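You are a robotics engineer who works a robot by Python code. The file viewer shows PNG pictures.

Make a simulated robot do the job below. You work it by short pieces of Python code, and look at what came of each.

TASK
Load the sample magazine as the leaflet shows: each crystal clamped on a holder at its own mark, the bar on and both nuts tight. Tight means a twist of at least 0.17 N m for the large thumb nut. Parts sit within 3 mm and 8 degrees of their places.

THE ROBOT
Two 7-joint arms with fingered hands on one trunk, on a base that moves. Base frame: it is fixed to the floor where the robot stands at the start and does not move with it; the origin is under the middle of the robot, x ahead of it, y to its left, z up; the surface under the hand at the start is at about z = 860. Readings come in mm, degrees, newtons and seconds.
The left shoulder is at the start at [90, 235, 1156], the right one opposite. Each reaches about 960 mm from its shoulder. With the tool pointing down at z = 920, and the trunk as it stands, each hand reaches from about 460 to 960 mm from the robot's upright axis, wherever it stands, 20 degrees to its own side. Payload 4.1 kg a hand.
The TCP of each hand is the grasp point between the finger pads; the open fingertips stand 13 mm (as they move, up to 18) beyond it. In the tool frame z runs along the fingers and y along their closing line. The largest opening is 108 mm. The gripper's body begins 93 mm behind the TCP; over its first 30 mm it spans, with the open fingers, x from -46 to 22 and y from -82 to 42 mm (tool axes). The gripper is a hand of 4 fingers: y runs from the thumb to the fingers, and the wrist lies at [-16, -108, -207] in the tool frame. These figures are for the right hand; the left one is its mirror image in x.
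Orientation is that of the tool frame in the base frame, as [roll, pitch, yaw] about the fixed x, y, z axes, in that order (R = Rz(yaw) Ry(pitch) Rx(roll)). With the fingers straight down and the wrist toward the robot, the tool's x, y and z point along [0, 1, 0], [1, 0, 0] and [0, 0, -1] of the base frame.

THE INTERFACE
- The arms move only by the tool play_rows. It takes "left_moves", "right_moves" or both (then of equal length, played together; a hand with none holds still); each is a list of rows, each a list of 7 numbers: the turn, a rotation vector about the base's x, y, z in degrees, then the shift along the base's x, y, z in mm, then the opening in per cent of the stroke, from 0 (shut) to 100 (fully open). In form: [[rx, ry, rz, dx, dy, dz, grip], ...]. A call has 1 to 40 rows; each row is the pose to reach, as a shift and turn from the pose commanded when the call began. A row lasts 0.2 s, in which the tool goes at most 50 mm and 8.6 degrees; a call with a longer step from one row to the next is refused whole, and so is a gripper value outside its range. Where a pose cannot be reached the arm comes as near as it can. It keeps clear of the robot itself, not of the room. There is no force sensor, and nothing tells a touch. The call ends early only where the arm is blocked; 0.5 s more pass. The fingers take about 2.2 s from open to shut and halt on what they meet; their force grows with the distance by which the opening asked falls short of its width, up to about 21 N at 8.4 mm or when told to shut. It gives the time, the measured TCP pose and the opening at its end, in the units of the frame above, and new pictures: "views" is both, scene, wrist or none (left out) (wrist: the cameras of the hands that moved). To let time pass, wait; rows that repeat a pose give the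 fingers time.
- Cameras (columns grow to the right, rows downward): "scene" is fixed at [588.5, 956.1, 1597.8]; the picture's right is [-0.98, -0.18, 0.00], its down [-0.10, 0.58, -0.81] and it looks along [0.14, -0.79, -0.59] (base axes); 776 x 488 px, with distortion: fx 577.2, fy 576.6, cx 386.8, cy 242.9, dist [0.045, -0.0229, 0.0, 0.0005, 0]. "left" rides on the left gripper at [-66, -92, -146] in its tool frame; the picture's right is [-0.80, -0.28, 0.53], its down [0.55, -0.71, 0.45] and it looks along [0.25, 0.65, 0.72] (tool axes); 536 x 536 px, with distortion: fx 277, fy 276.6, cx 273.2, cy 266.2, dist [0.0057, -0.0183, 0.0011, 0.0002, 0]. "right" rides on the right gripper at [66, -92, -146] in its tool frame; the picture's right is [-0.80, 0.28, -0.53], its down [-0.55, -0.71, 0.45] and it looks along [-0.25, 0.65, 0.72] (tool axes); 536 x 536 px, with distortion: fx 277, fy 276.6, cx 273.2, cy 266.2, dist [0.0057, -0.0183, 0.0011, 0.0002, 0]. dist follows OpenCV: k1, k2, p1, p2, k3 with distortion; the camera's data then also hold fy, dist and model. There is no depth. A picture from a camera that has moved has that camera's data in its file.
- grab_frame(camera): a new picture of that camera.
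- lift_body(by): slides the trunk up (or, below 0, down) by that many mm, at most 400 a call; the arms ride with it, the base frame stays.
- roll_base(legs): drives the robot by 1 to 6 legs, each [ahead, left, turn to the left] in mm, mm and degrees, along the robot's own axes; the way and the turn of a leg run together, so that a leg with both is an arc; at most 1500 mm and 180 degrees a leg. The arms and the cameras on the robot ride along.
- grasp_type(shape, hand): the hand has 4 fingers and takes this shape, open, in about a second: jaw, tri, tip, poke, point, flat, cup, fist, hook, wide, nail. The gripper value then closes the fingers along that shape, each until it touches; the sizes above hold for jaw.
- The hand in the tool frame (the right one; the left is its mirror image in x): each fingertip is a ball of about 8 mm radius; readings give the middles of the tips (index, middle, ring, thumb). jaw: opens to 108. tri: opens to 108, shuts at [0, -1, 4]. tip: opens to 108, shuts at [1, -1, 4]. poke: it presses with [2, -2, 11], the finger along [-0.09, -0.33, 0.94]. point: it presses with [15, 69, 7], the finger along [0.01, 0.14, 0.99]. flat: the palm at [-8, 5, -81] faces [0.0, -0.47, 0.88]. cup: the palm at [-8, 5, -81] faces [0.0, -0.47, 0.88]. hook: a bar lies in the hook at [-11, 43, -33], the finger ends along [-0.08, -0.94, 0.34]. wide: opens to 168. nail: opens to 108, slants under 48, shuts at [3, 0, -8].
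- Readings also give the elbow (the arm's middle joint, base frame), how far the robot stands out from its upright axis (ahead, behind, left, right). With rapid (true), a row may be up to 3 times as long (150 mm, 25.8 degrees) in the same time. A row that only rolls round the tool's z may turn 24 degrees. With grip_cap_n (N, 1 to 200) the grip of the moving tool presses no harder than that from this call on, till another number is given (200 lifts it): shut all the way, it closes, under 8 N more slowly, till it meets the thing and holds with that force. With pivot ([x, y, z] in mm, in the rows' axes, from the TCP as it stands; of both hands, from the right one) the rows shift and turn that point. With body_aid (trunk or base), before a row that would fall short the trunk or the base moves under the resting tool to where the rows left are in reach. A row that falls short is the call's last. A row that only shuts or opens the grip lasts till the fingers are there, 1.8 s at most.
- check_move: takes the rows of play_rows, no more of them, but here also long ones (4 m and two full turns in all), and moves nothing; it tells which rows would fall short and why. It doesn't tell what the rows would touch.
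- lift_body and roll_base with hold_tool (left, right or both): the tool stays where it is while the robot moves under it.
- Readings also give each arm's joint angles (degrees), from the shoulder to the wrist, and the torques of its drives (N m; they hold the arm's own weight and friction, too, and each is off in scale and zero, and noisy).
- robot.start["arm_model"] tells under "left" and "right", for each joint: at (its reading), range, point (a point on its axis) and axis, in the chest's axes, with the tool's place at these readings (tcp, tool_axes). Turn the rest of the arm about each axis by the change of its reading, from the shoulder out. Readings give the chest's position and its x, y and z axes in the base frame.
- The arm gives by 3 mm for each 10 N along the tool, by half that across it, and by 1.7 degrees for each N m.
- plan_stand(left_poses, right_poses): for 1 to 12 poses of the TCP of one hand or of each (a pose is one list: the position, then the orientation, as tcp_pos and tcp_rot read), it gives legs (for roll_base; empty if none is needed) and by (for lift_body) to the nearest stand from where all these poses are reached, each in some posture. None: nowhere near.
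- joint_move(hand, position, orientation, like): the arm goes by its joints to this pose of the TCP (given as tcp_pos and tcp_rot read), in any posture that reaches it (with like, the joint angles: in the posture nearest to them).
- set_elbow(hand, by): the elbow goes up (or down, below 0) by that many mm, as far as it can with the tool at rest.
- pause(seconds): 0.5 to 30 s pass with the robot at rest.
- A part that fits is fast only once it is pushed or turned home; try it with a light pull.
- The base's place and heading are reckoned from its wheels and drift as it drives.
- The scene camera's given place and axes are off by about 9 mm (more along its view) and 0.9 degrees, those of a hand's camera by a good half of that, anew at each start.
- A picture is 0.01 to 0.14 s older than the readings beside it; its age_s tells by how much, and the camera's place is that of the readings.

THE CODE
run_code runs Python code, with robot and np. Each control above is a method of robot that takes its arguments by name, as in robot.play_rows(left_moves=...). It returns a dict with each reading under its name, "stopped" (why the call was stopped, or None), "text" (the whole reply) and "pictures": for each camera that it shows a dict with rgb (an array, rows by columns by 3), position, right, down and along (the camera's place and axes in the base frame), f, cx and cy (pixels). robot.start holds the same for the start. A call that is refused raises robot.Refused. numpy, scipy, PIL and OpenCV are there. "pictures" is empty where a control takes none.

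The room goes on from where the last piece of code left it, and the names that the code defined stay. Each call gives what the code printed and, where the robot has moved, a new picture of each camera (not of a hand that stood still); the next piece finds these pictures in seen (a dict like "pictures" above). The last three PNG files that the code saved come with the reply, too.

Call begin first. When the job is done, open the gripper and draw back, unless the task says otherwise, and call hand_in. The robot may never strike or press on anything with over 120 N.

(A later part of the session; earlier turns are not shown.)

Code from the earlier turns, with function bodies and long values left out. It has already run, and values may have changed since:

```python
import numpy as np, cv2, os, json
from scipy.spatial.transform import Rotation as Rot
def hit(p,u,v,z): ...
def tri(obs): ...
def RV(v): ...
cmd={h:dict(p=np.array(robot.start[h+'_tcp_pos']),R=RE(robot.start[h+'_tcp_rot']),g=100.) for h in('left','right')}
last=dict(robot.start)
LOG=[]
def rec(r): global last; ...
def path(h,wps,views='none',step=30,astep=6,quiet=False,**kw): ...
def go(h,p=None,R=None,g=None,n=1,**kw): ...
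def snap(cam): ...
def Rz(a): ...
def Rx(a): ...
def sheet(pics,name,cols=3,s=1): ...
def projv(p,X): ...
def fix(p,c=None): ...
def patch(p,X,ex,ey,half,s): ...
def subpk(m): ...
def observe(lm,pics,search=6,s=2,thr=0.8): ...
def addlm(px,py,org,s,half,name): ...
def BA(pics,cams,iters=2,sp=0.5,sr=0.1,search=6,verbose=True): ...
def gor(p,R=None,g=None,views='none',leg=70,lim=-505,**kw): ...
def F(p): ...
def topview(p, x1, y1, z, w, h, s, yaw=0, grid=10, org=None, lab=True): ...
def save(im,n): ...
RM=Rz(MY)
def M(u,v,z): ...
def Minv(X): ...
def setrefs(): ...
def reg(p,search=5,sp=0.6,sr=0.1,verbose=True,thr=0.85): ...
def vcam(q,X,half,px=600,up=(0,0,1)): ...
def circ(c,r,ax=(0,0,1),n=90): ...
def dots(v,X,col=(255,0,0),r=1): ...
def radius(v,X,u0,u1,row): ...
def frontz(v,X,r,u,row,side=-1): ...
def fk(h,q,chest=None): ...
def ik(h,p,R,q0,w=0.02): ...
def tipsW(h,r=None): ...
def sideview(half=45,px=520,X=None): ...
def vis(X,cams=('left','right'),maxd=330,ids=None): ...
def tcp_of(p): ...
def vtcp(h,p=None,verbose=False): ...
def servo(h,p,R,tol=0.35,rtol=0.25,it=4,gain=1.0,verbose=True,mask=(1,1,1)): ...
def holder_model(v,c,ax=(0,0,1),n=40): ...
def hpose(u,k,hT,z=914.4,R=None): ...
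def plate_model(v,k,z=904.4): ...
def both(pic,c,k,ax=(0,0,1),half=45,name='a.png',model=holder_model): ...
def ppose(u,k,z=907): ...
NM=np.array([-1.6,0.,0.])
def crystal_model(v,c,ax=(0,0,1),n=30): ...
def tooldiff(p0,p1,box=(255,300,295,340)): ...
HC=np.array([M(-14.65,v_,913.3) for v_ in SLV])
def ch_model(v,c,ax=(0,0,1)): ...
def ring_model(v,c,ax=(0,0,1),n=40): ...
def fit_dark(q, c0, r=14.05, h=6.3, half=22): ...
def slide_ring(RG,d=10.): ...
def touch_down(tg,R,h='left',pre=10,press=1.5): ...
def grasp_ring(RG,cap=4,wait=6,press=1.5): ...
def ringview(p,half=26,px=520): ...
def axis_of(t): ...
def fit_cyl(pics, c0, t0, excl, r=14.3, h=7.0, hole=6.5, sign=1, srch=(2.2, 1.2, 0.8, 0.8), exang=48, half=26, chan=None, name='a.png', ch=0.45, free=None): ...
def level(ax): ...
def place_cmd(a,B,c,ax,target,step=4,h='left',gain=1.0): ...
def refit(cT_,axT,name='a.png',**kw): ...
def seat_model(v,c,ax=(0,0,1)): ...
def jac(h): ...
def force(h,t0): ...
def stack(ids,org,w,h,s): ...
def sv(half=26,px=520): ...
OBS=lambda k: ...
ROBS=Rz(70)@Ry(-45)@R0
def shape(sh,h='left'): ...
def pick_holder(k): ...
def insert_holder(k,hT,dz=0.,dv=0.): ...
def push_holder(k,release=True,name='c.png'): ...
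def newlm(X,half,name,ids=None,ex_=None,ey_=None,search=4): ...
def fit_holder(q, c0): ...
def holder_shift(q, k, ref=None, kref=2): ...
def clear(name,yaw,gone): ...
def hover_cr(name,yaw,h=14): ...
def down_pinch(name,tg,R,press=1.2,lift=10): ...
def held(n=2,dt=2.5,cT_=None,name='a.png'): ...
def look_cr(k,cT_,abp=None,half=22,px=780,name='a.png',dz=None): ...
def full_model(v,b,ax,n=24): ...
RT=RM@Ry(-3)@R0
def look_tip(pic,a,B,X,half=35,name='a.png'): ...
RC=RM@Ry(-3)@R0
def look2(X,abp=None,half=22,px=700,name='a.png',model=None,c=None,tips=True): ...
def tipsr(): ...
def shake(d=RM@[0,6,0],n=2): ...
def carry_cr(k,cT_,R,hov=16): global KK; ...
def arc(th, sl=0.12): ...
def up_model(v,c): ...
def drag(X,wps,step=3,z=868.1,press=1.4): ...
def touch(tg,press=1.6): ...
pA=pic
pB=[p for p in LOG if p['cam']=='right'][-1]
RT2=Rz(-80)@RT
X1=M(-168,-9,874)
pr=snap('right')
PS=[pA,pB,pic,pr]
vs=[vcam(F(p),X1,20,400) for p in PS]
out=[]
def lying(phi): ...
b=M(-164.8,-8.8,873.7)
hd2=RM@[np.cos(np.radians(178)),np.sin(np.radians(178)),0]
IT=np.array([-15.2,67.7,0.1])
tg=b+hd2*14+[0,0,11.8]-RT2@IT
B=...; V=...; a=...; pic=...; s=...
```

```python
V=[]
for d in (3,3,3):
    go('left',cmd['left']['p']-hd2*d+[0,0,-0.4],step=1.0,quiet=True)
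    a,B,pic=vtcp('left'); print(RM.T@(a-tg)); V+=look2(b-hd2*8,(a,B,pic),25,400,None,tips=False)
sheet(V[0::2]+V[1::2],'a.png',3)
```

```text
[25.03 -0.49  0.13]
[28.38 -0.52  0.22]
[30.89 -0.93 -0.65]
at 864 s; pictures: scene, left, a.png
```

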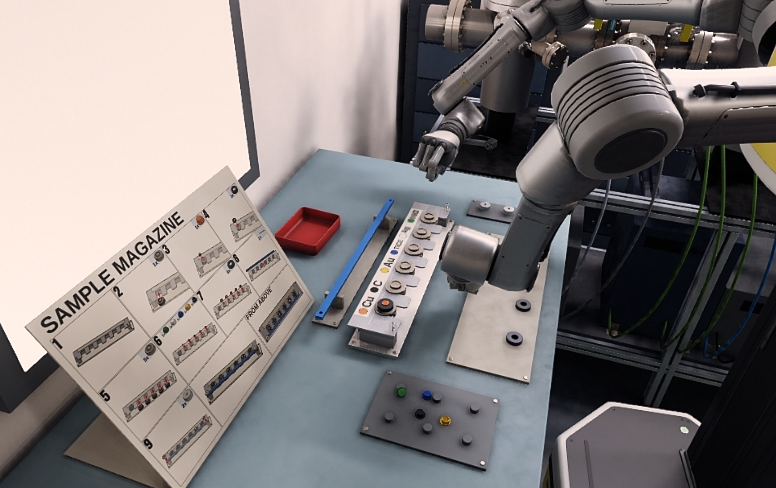

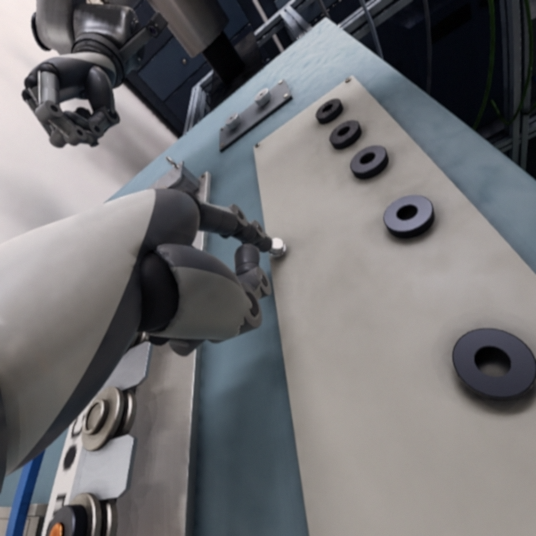

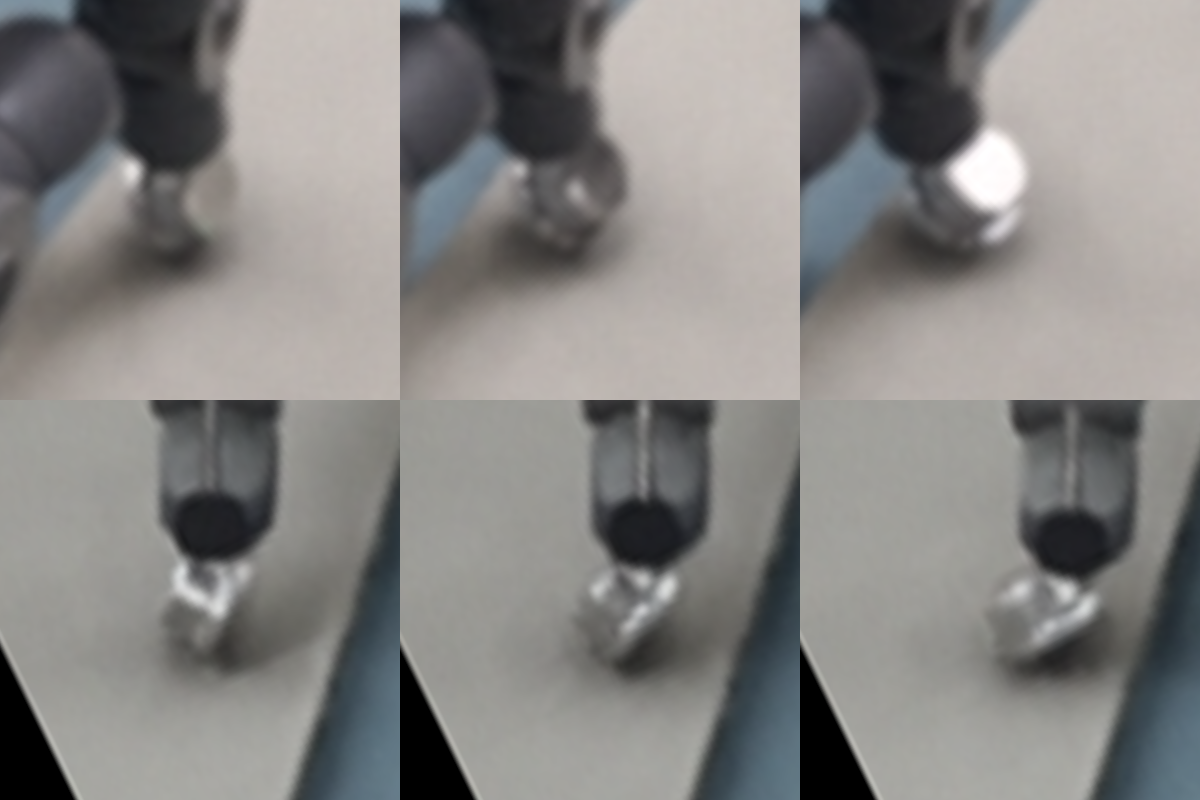

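```python
go('left',cmd['left']['p']-hd2*5+[0,0,2],step=1.0,quiet=True)
go('left',cmd['left']['p']+[0,0,35],step=8,quiet=True)
shape('nail'); go('left',g=18,quiet=True)
X1=M(-157,-9,873.5)
go('left',X1+[0,0,50],RC,step=15,astep=5,quiet=True)
go('left',X1+[0,0,12]-RC@NM,step=10,quiet=True)
a,B,pic=vtcp('left',verbose=True)
vs=look2(X1,(a,B,pic),22,700,model=crystal_model,c=X1,tips=False)
```

```text
reg 530 10 rms 0.14 [ 0.83 -0.07 -0.24  0.04 -0.03  0.03]
at 875 s; pictures: scene, left, a.png
```

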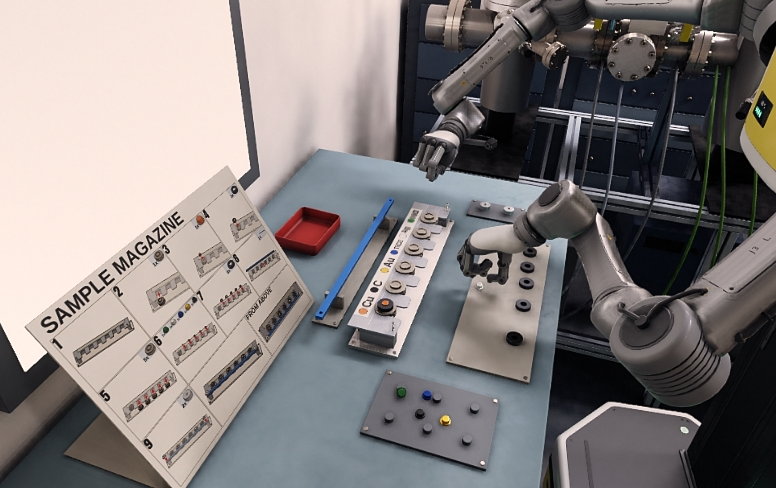

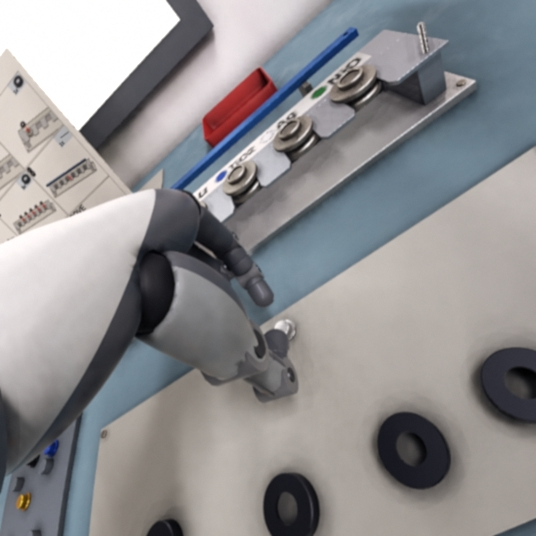

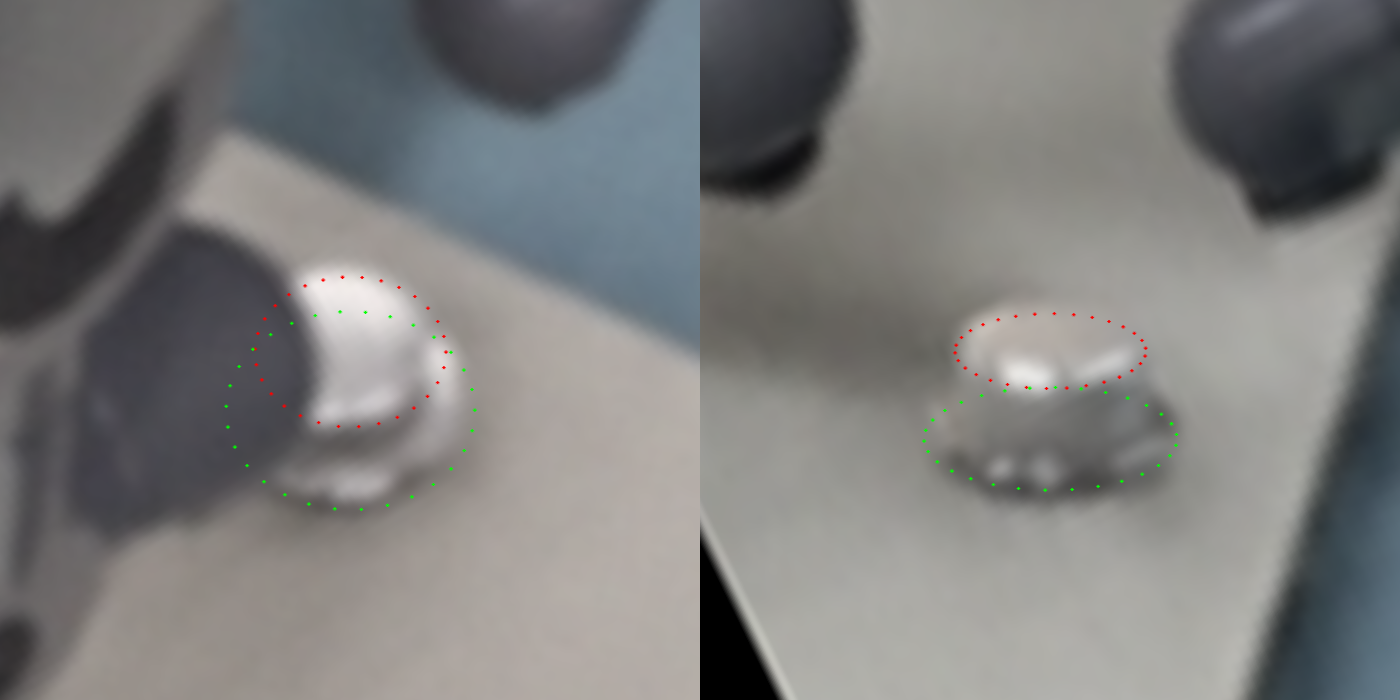

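```python
X1,res=tri([(vs[0],342,345),(vs[1],348,345)]); print(Minv(X1),res)
NM=np.array([-1.8,-0.3,0])
tg=np.array([*X1[:2],867.3])-RC@NM
def edge_grip(tg,R,h=3.6,cap=3):
    a,B,pic=vtcp('left')
    go('left',cmd['left']['p']+(tg+[0,0,h+3]-a),step=4,quiet=True)
    a,B,pic=servo('left',tg+[0,0,h],R,tol=0.45,rtol=0.6,it=4,gain=0.7,verbose=False); print('  at',R.T@(a-tg))
    go('left',g=0,grip_cap_n=cap,quiet=True); rec(robot.pause(seconds=0.5)); a,B,pic=vtcp('left'); print('  shut',R.T@(a-tg),tipsr())
    return a,B,pic
a,B,pic=edge_grip(tg,RC); cTe=B.T@(X1-a); print(cTe)
V=look2(X1-[0,0,2],(a,B,pic),18,400,None,tips=False)
go('left',cmd['left']['p']+[0,0,4.5],step=4.5,quiet=True); p0=cmd['left']['p'].copy()
for i in range(3):
    if i: path('left',[dict(p=p0+RM@d,R=None,g=None,n=1) for d in ([0,100,0],[-40,50,0],[0,0,0])],step=25,quiet=True)
    a,B,pic=vtcp('left'); print(last['t'],a-tg,tipsr())
    V+=look2(a+B@cTe-[0,0,2],(a,B,pic),18,400,None,tips=False)
sheet(V[0::2]+V[1::2],'a.png',4)
```

```text
[-157.15   -8.5   873.68] [[-0.1, 1.4], [1.0, -0.9]]
  at [ 0.06  0.14 -2.77]
  shut [-0.48  0.07 -3.42] (6.0, [-3.0, 10.0, -8.1], [-2.2, -12.0, -9.0])
[-1.32 -0.03 -2.96]
881.2 [ 0.28 -0.07  7.34] (6.0, [-3.0, 10.0, -8.1], [-2.4, -11.1, -9.3])
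883.6 [ 0.81 -1.22  7.57] (4.5, [-2.9, 10.5, -6.9], [-2.0, -9.6, -8.7])
886.1 [ 1.15 -1.04  7.13] (4.1, [-2.9, 10.5, -6.9], [-2.0, -9.6, -8.7])
at 886 s; pictures: scene, left, a.png
```

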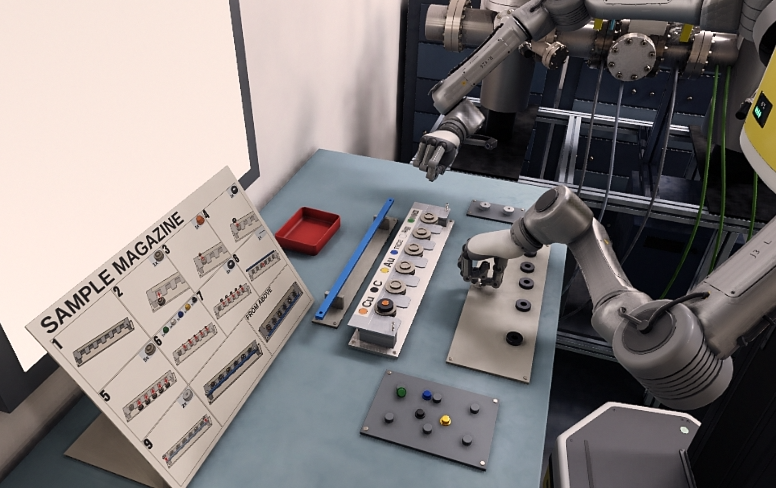

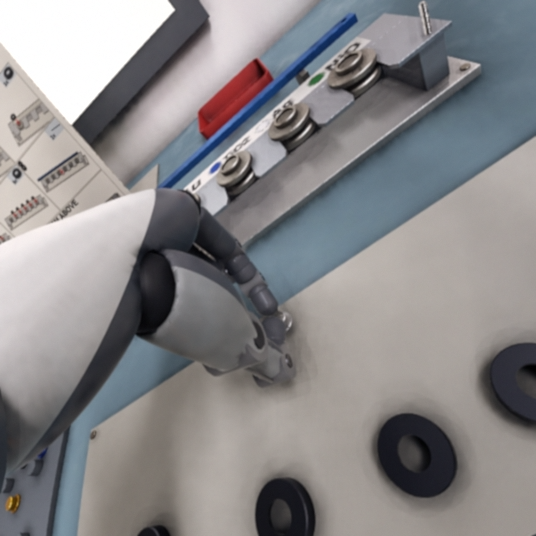

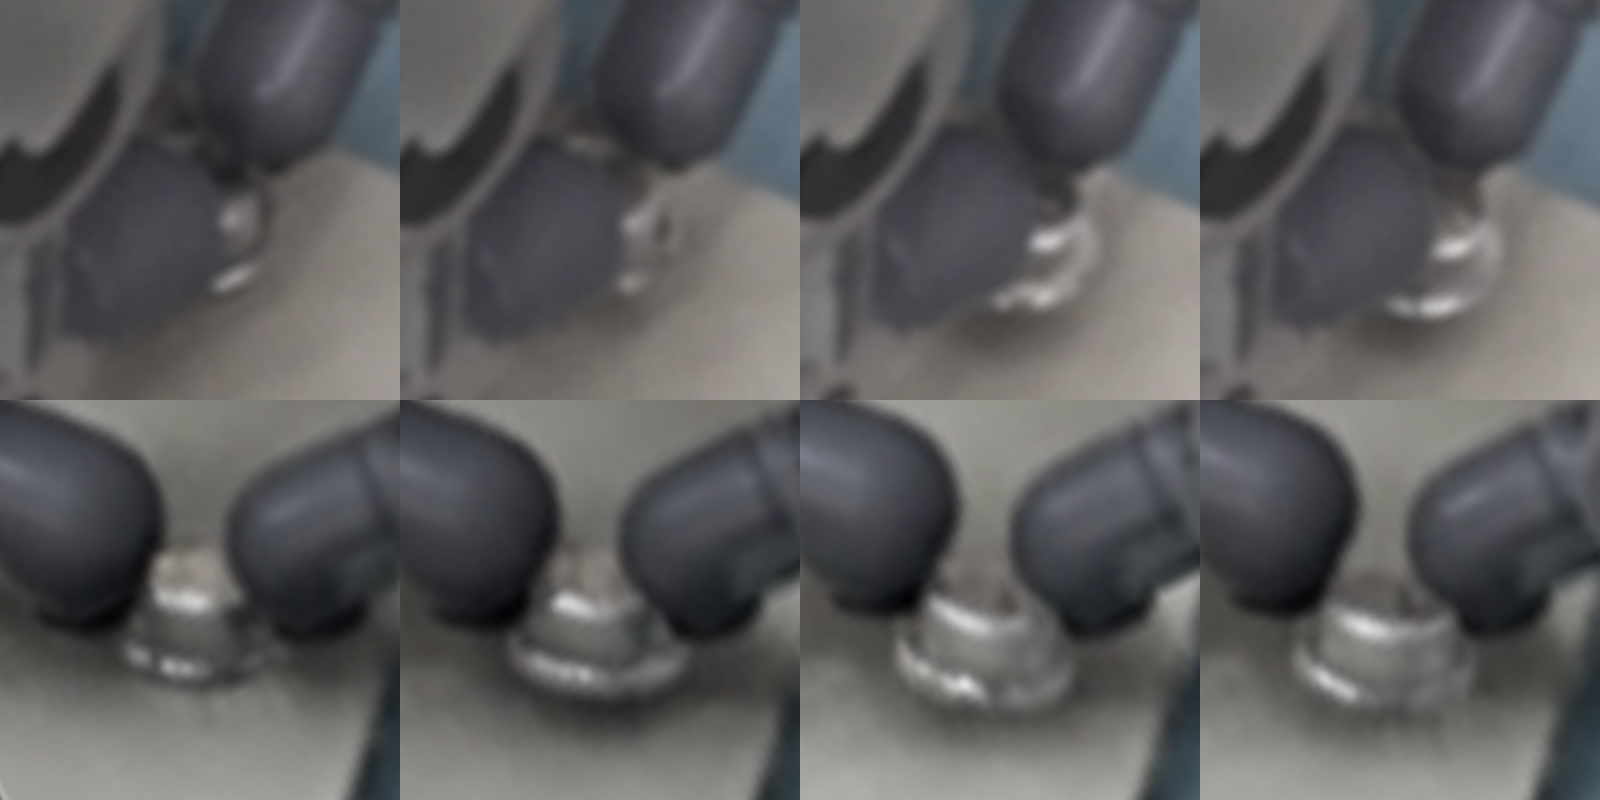

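```python
rec(robot.pause(seconds=2)); a,B,pic=vtcp('left'); print(last['t'],a-tg,tipsr())
V=look2(a+B@cTe-[0,0,2],(a,B,pic),18,500,None,tips=False)
go('left',cmd['left']['p']+[0,0,-1.5],quiet=True)
go('left',g=16,quiet=True)
go('left',cmd['left']['p']+[0,0,6],step=4,quiet=True); a,B,pic=vtcp('left')
vs=look2(X1,(a,B,pic),18,500,None,model=crystal_model,c=X1,tips=False)
sheet(V+vs,'a.png',2)
```

```text
888.1 [ 0.72 -0.3   7.31] (3.9, [-2.9, 9.4, -7.7], [-1.7, -11.1, -9.7])
at 891 s; pictures: scene, left, a.png
```

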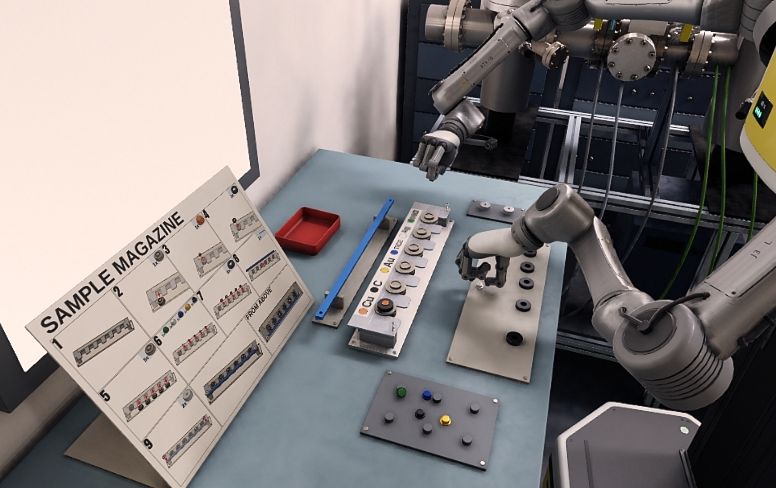

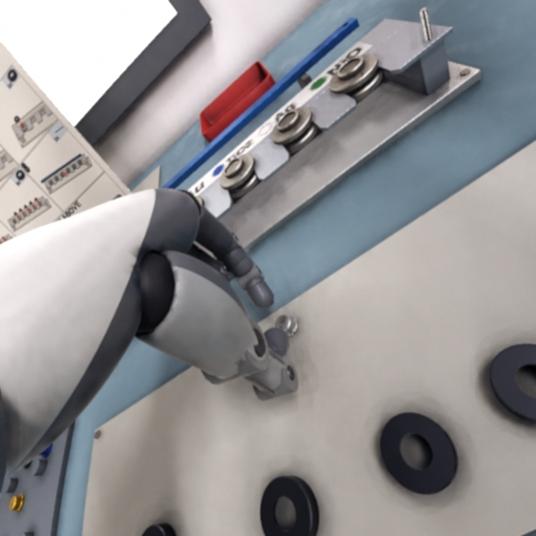

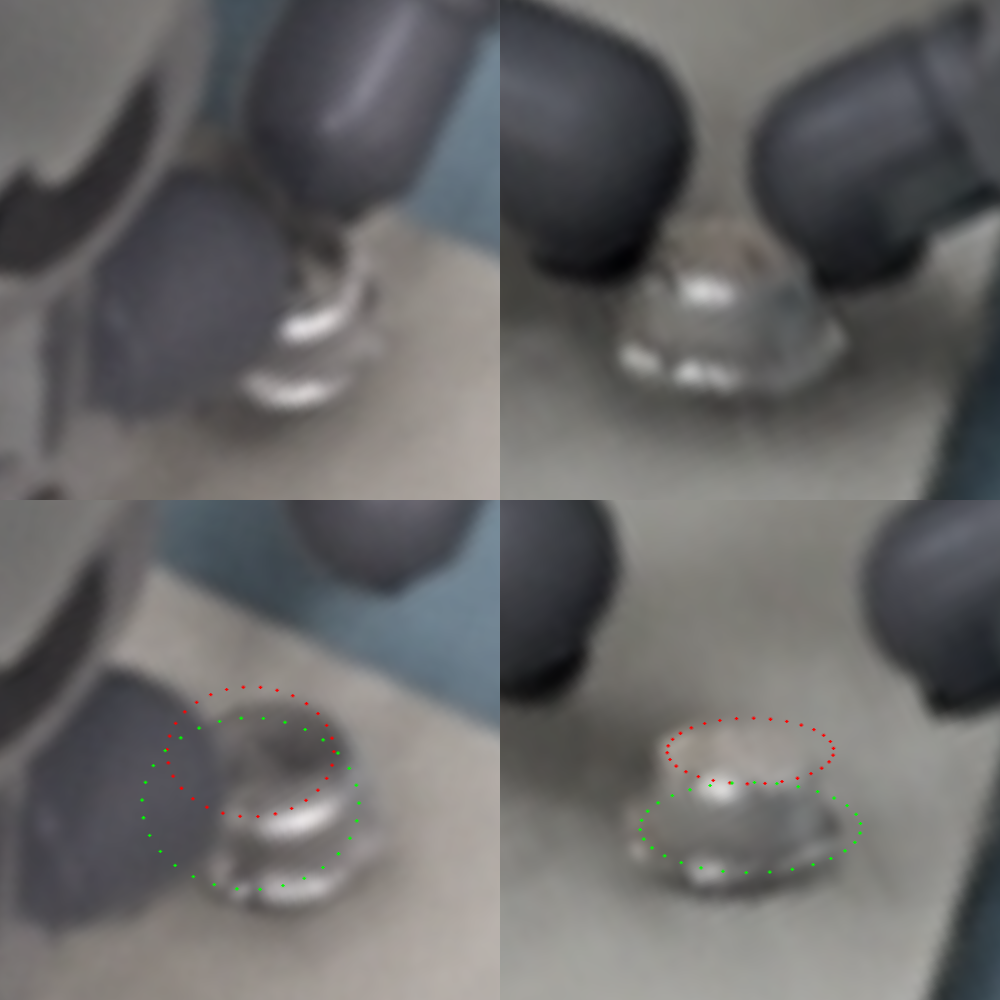

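```python
X1=hit(vs[0],274,268,873.6); X1b=hit(vs[1],240,256,873.6); print(Minv(X1),Minv(X1b))
NM=np.array([-2.0,-0.3,0])
tg=np.array([*X1[:2],867.3])-RC@NM
a,B,pic=servo('left',tg+[0,0,9],RC,tol=0.5,rtol=0.6,it=2,gain=0.8,verbose=False)
a,B,pic=touch(tg,1.3)
go('left',g=0,grip_cap_n=2,quiet=True); rec(robot.pause(seconds=0.6)); a,B,pic=vtcp('left'); print('  shut',RC.T@(a-tg),tipsr())
cTe=B.T@(X1-a); print(cTe)
V=look2(X1-[0,0,2],(a,B,pic),18,320,None,tips=False)
go('left',cmd['left']['p']+[0,0,7],step=7,quiet=True); p0=cmd['left']['p'].copy()
for i in range(4):
    if i: path('left',[dict(p=p0+RM@d,R=None,g=None,n=1) for d in ([0,100,0],[-40,50,0],[0,0,0])],step=25,quiet=True)
    a,B,pic=vtcp('left'); print(last['t'],a-tg,tipsr())
    V+=look2(a+B@cTe-[0,0,2],(a,B,pic),18,320,None,tips=False)
sheet(V[0::2]+V[1::2],'a.png',5)
```

```text
[-157.55  -10.8   873.6 ] [-157.7    -9.51  873.6 ]
  near [-1.48  0.29  2.71]
  down [-0.02  0.79 -0.91] (17.5, [-2.0, 16.2, -7.1], [-1.2, -17.1, -9.0]) [0.2  0.44 3.18]
  shut [0.75 0.08 1.24] (11.3, [-3.3, 11.6, -8.6], [-0.8, -13.3, -9.4])
[-2.74 -0.05 -7.54]
896.4 [1.11 0.53 4.1 ] (11.2, [-3.3, 11.6, -8.6], [-0.8, -13.3, -9.4])
899.0 [0.05 0.24 4.82] (10.9, [-3.3, 11.6, -8.6], [-0.8, -13.3, -9.4])
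901.5 [ 0.77 -0.07  5.32] (9.8, [-3.3, 11.6, -8.6], [-0.8, -13.3, -9.4])
903.9 [ 0.3  -0.71  4.89] (9.5, [-3.3, 11.6, -8.6], [-0.8, -13.3, -9.4])
at 904 s; pictures: scene, left, a.png
```

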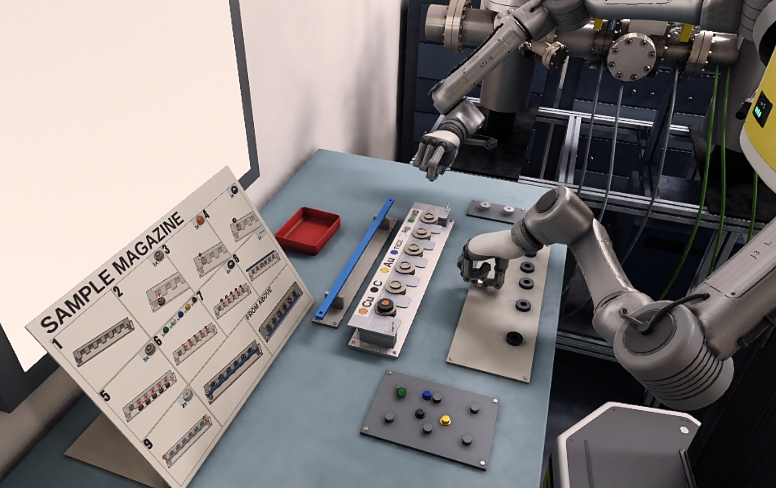

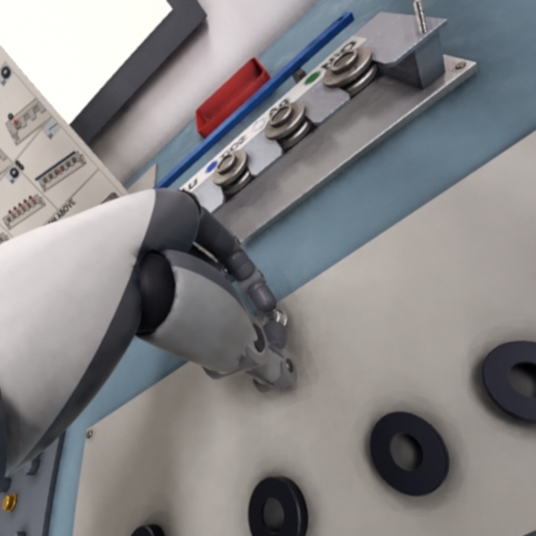

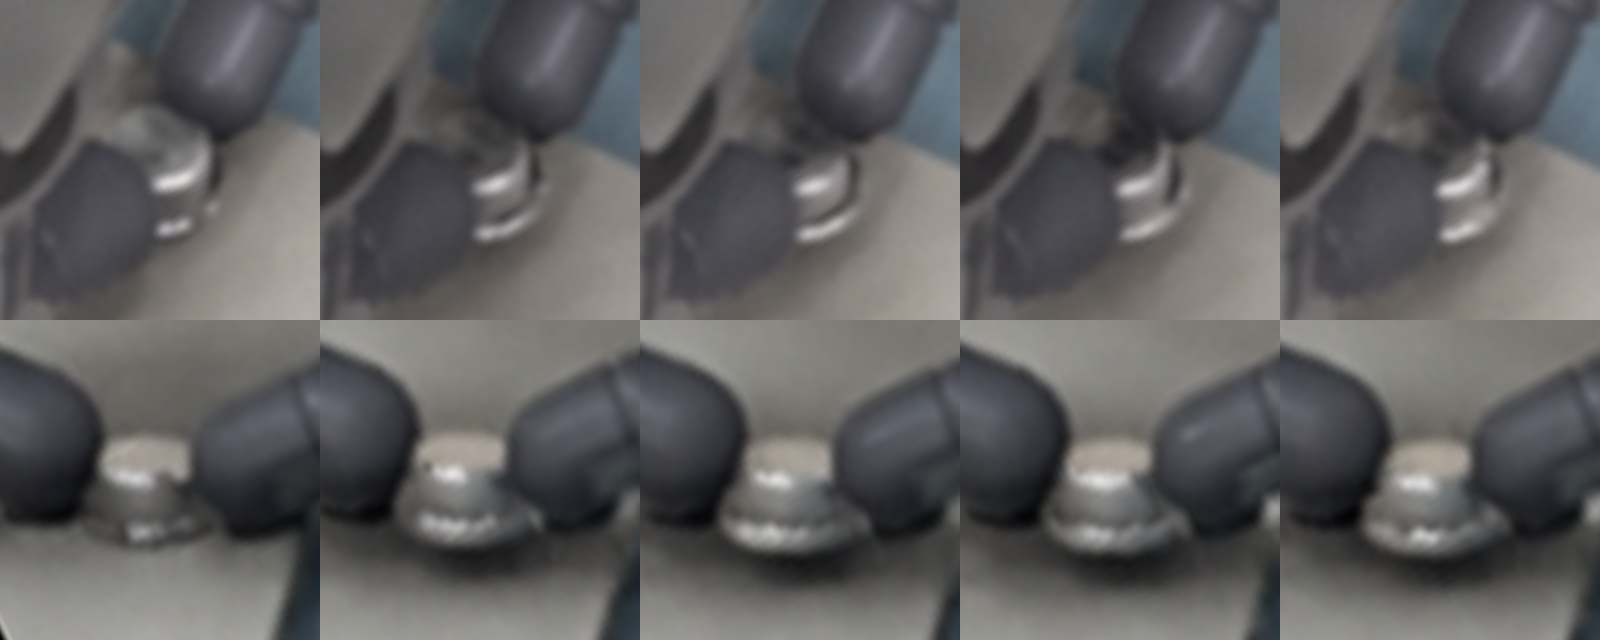

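```python
V=[]
for i in range(5):
    path('left',[dict(p=p0+RM@d,R=None,g=None,n=1) for d in ([0,100,0],[-40,50,0],[0,0,0])],step=25,quiet=True)
    a,B,pic=vtcp('left'); print(last['t'],a-tg,tipsr())
    V+=look2(a+B@cTe-[0,0,2],(a,B,pic),18,320,None,tips=False)
    if last['left_opening']<6: break
sheet(V[0::2]+V[1::2],'a.png',len(V)//2)
```

```text
906.3 [0.97 0.13 5.76] (9.5, [-3.3, 11.6, -8.6], [-0.8, -13.3, -9.4])
908.7 [-0.35  0.61  4.72] (0.0, [-3.8, 7.1, -7.9], [-2.3, -7.1, -9.1])
at 909 s; pictures: scene, left, a.png
```

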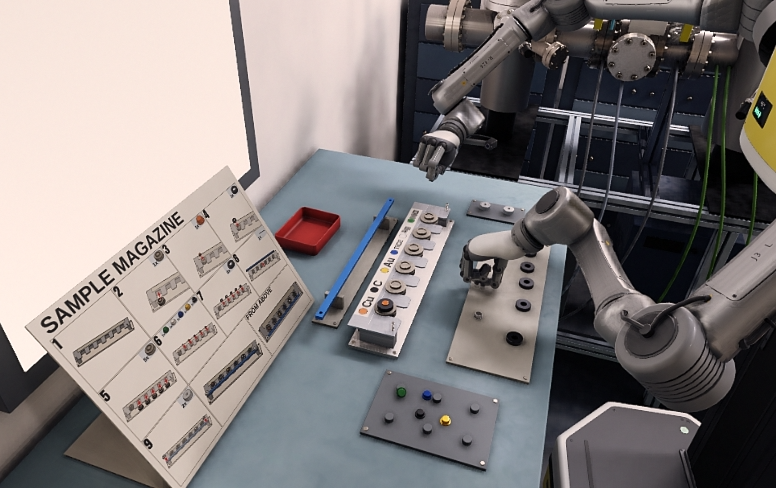

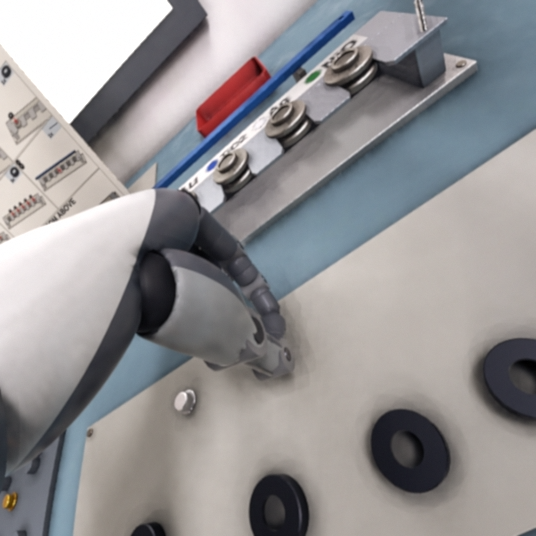

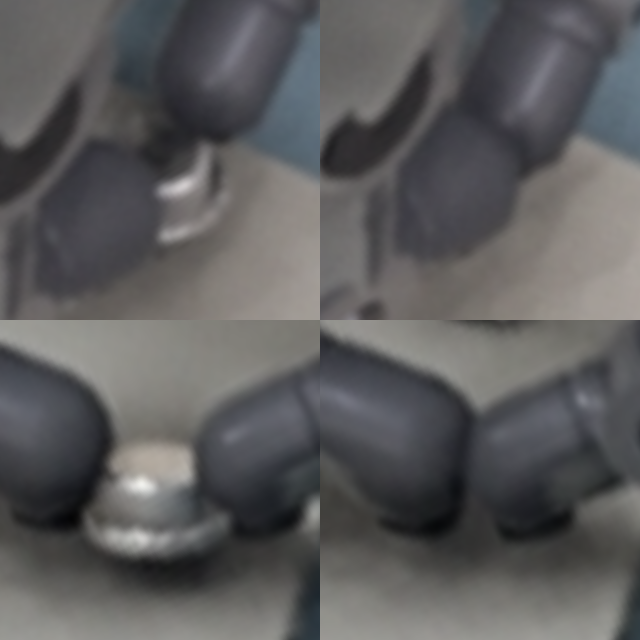

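```python
pl=[p for p in LOG if p['cam']=='left' and 'vp' in p][-1]
v=vcam(F(pl),hit(F(pl),181,402,873.6),18,500); X1=hit(F(pl),181,402,873.6); print(Minv(X1))
go('left',cmd['left']['p']+[0,0,15],g=17,step=8,quiet=True)
go('left',X1+[0,0,13]+RM@[0,6,0]-RC@NM,step=20,quiet=True)
a,B,pic=vtcp('left',verbose=True)
vs=look2(X1,(a,B,pic),18,600,model=crystal_model,c=X1,tips=False)
```

```text
[-172.8    76.44  873.6 ]
reg 571 21 rms 0.06 [-0.54 -0.36 -0.52  0.21 -0.01 -0.05]
at 911 s; pictures: scene, left, a.png
```

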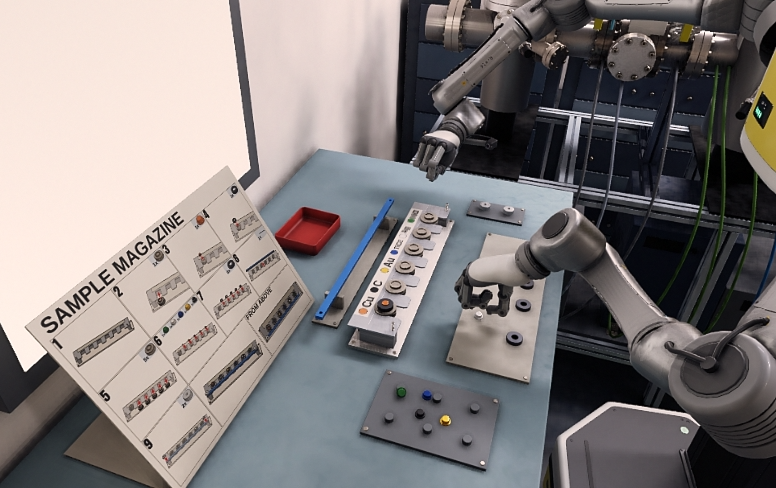

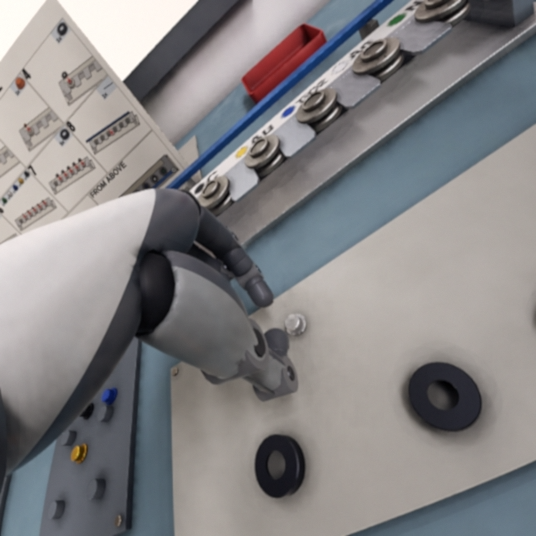

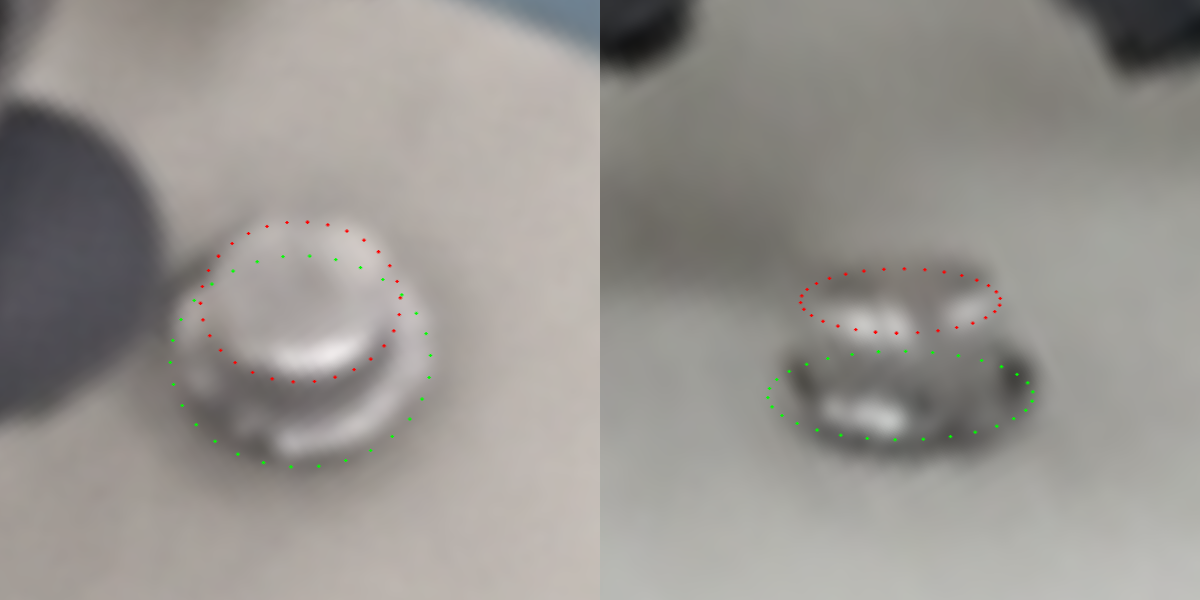

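```python
X1=hit(vs[0],300,296,873.6); NM=np.array([-1.8,-0.3,0])
tg=np.array([*X1[:2],867.3])-RC@NM
a,B,pic=edge_grip(tg,RC,h=4.5,cap=3); cTe=B.T@(X1-a); print(cTe)
V=look2(X1-[0,0,2],(a,B,pic),18,320,None,tips=False)
go('left',cmd['left']['p']+[0,0,6.5],step=7,quiet=True); p0=cmd['left']['p'].copy()
def smooth(p0,p1,n,R1=None):
    s=(1-np.cos(np.pi*np.arange(1,n+1)/n))/2; return [dict(p=p0+(p1-p0)*x,R=R1,g=None,n=1) for x in s]
for i in range(4):
    if i: path('left',smooth(p0,p0+RM@[0,-130,0],7)+smooth(p0+RM@[0,-130,0],p0,7),step=45,quiet=True)
    a,B,pic=vtcp('left'); print(last['t'],a-tg,tipsr())
    V+=look2(a+B@cTe-[0,0,2],(a,B,pic),18,320,None,tips=False)
    if last['left_opening']<1: break
sheet(V[0::2]+V[1::2],'a.png',len(V)//2)
```

```text
at [ 0.2  -0.34 -4.49]
  shut [ 0.22 -0.39 -4.77] (2.1, [-3.0, 11.1, -7.1], [-2.0, -9.3, -8.2])
[-2.01  0.42 -1.52]
917.1 [ 0.19 -0.09 10.7 ] (2.1, [-3.0, 11.1, -7.1], [-2.0, -9.3, -8.2])
920.4 [ 0.36 -0.17 10.85] (1.8, [-3.0, 11.1, -7.1], [-2.0, -9.3, -8.2])
923.7 [-0.12  0.77 10.76] (1.8, [-3.0, 11.1, -7.1], [-2.0, -9.3, -8.2])
927.4 [-0.67 -0.09 10.54] (1.8, [-3.0, 11.1, -7.1], [-2.0, -9.3, -8.2])
at 927 s; pictures: scene, left, a.png
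```

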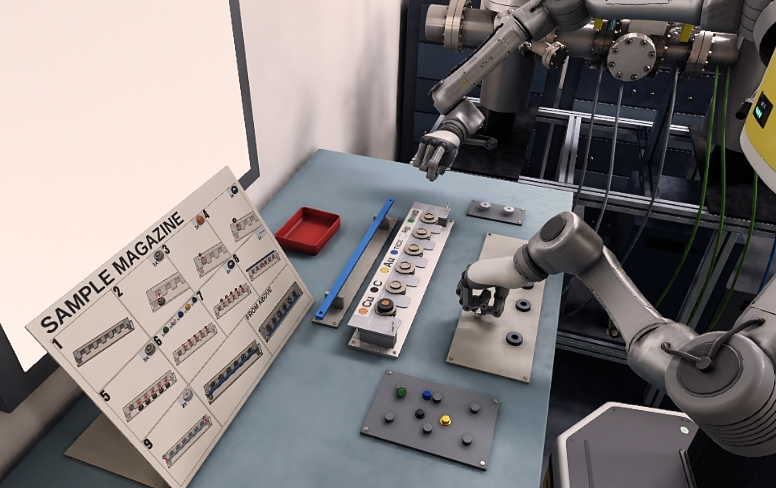

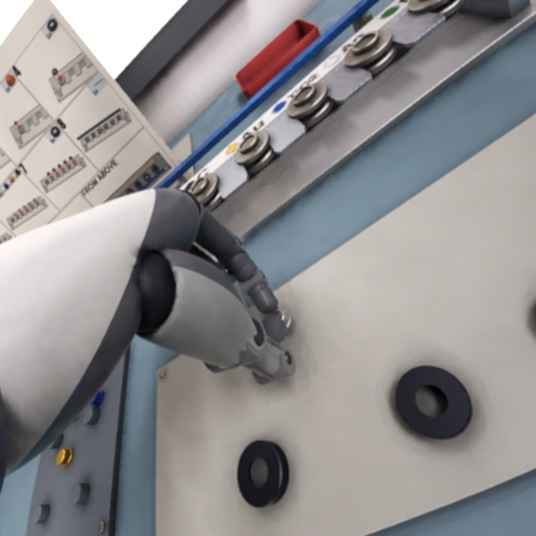

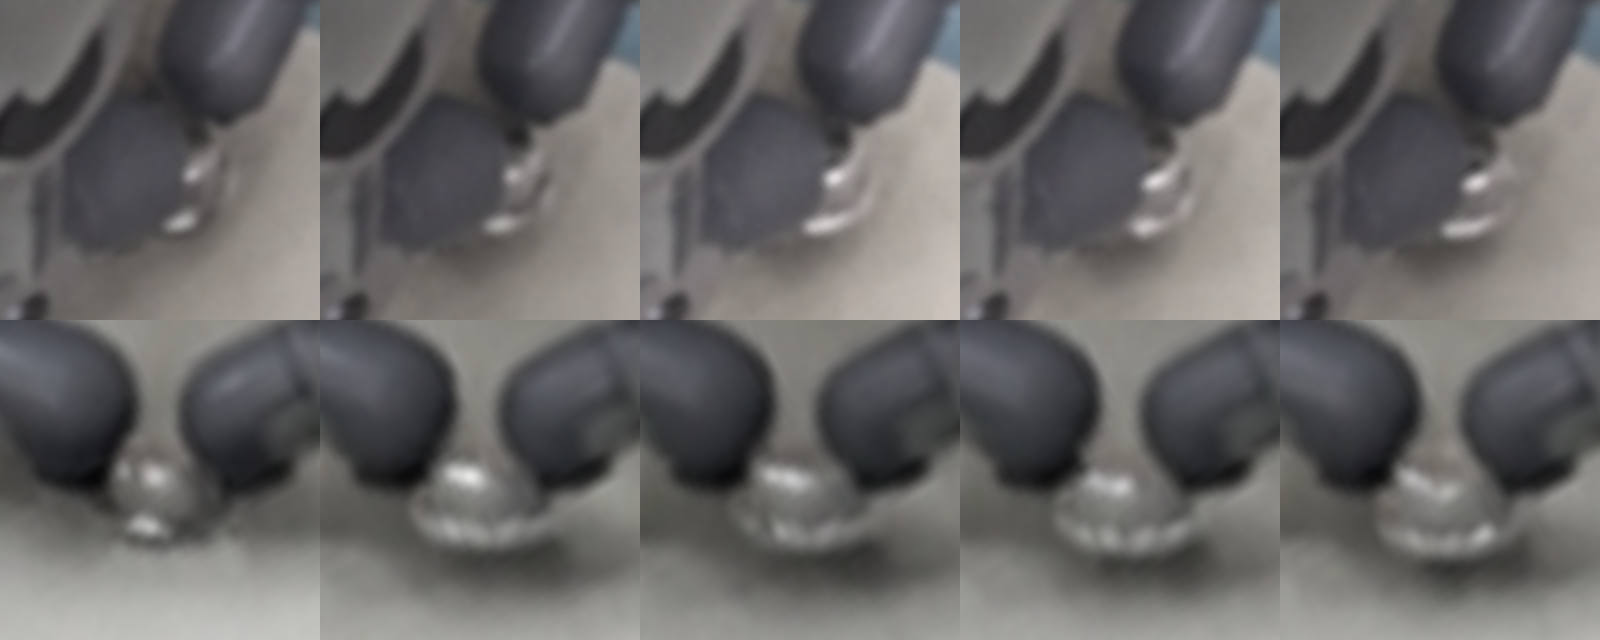

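```python
go('left',cmd['left']['p']+[0,0,-4.8],step=2.5,quiet=True); go('left',g=16,quiet=True)
go('left',cmd['left']['p']+[0,0,8],step=4,quiet=True)
def sst(x): x=np.clip(x,0,1); return (1-np.cos(np.pi*x))/2
def traj(p0,R0_,p1,R1,ztop=945.):
    d=np.linalg.norm((p1-p0)[:2]); rv=Rot.from_matrix(R1@R0_.T).as_rotvec(degrees=True); ang=np.linalg.norm(rv)
    n=max(6,int(np.ceil(d*1.57/44)),int(np.ceil(ang/8.2))+1); W=[]
    for i in range(1,n+6):
        s=sst((i-2)/n); p=p0+(p1-p0)*s
        p[2]=p0[2]+(ztop-p0[2])*sst(i/4)+(p1[2]-ztop)*sst((i-n-1)/4)
        t=np.clip((i-2)/n,0,1); e=1/n; f=(t*t/(2*e) if t<e else (1-e-(1-t)**2/(2*e) if t>1-e else t-e/2))/(1-e)
        W.append(dict(p=p,R=RV(rv*f)@R0_,g=None,n=1))
    return W
def run(W): return path('left',W,step=49.9,astep=8.55,quiet=True)
gor(OBS(4),ROBS,step=20)
KK=4; HOV=10.3; cTe=np.array([-1.8,-0.3,-1.2])
pt=HC[KK]+[0,0,HOV]-RC@cTe
pb=cmd['left']['p'].copy()
t=last['t']; run(traj(pb,RC,pt+[2,0,0],RC)); a,B,pic=vtcp('left',verbose=True); print(last['t']-t,a-pt,Rot.from_matrix(RC@B.T).as_rotvec(degrees=True))
OFF={4:cmd['left']['p']-a}; print(OFF)
vs=look2(HC[KK],(a,B,pic),22,700,model=lambda v,c:dots(v,circ(HC[KK],8.8,n=40),(0,255,255)))
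run(traj(cmd['left']['p'],RC,pb+RM@[0,6,8],RC)); a,B,pic=vtcp('left')
vs=look2(X1,(a,B,pic),18,600,name='b.png',model=crystal_model,c=X1,tips=False)
```

```text
right t 931.1 p [ 712.3 -174.8  974.1] err [ 0.83  0.68 -0.9 ] rerr [0.38 0.18 0.1 ] open 0.1 q [73.0, 45.3, -114.6, 50.2, -136.0, -62.3, -130.8]
  elbow [422.9, -417.0, 1294.6] [749.0, 289.0, 543.0, 499.0]
reg 589 9 rms 0.17 [-0.61 -0.42 -0.08 -0.01 -0.05 -0.03]
3.7999999999999545 [ 1.71 -0.91  0.1 ] [-0.21 -0.01 -0.01]
{4: array([ 0.29,  0.91, -0.1 ])}
at 939 s; pictures: scene, right, left, a.png, b.png
```

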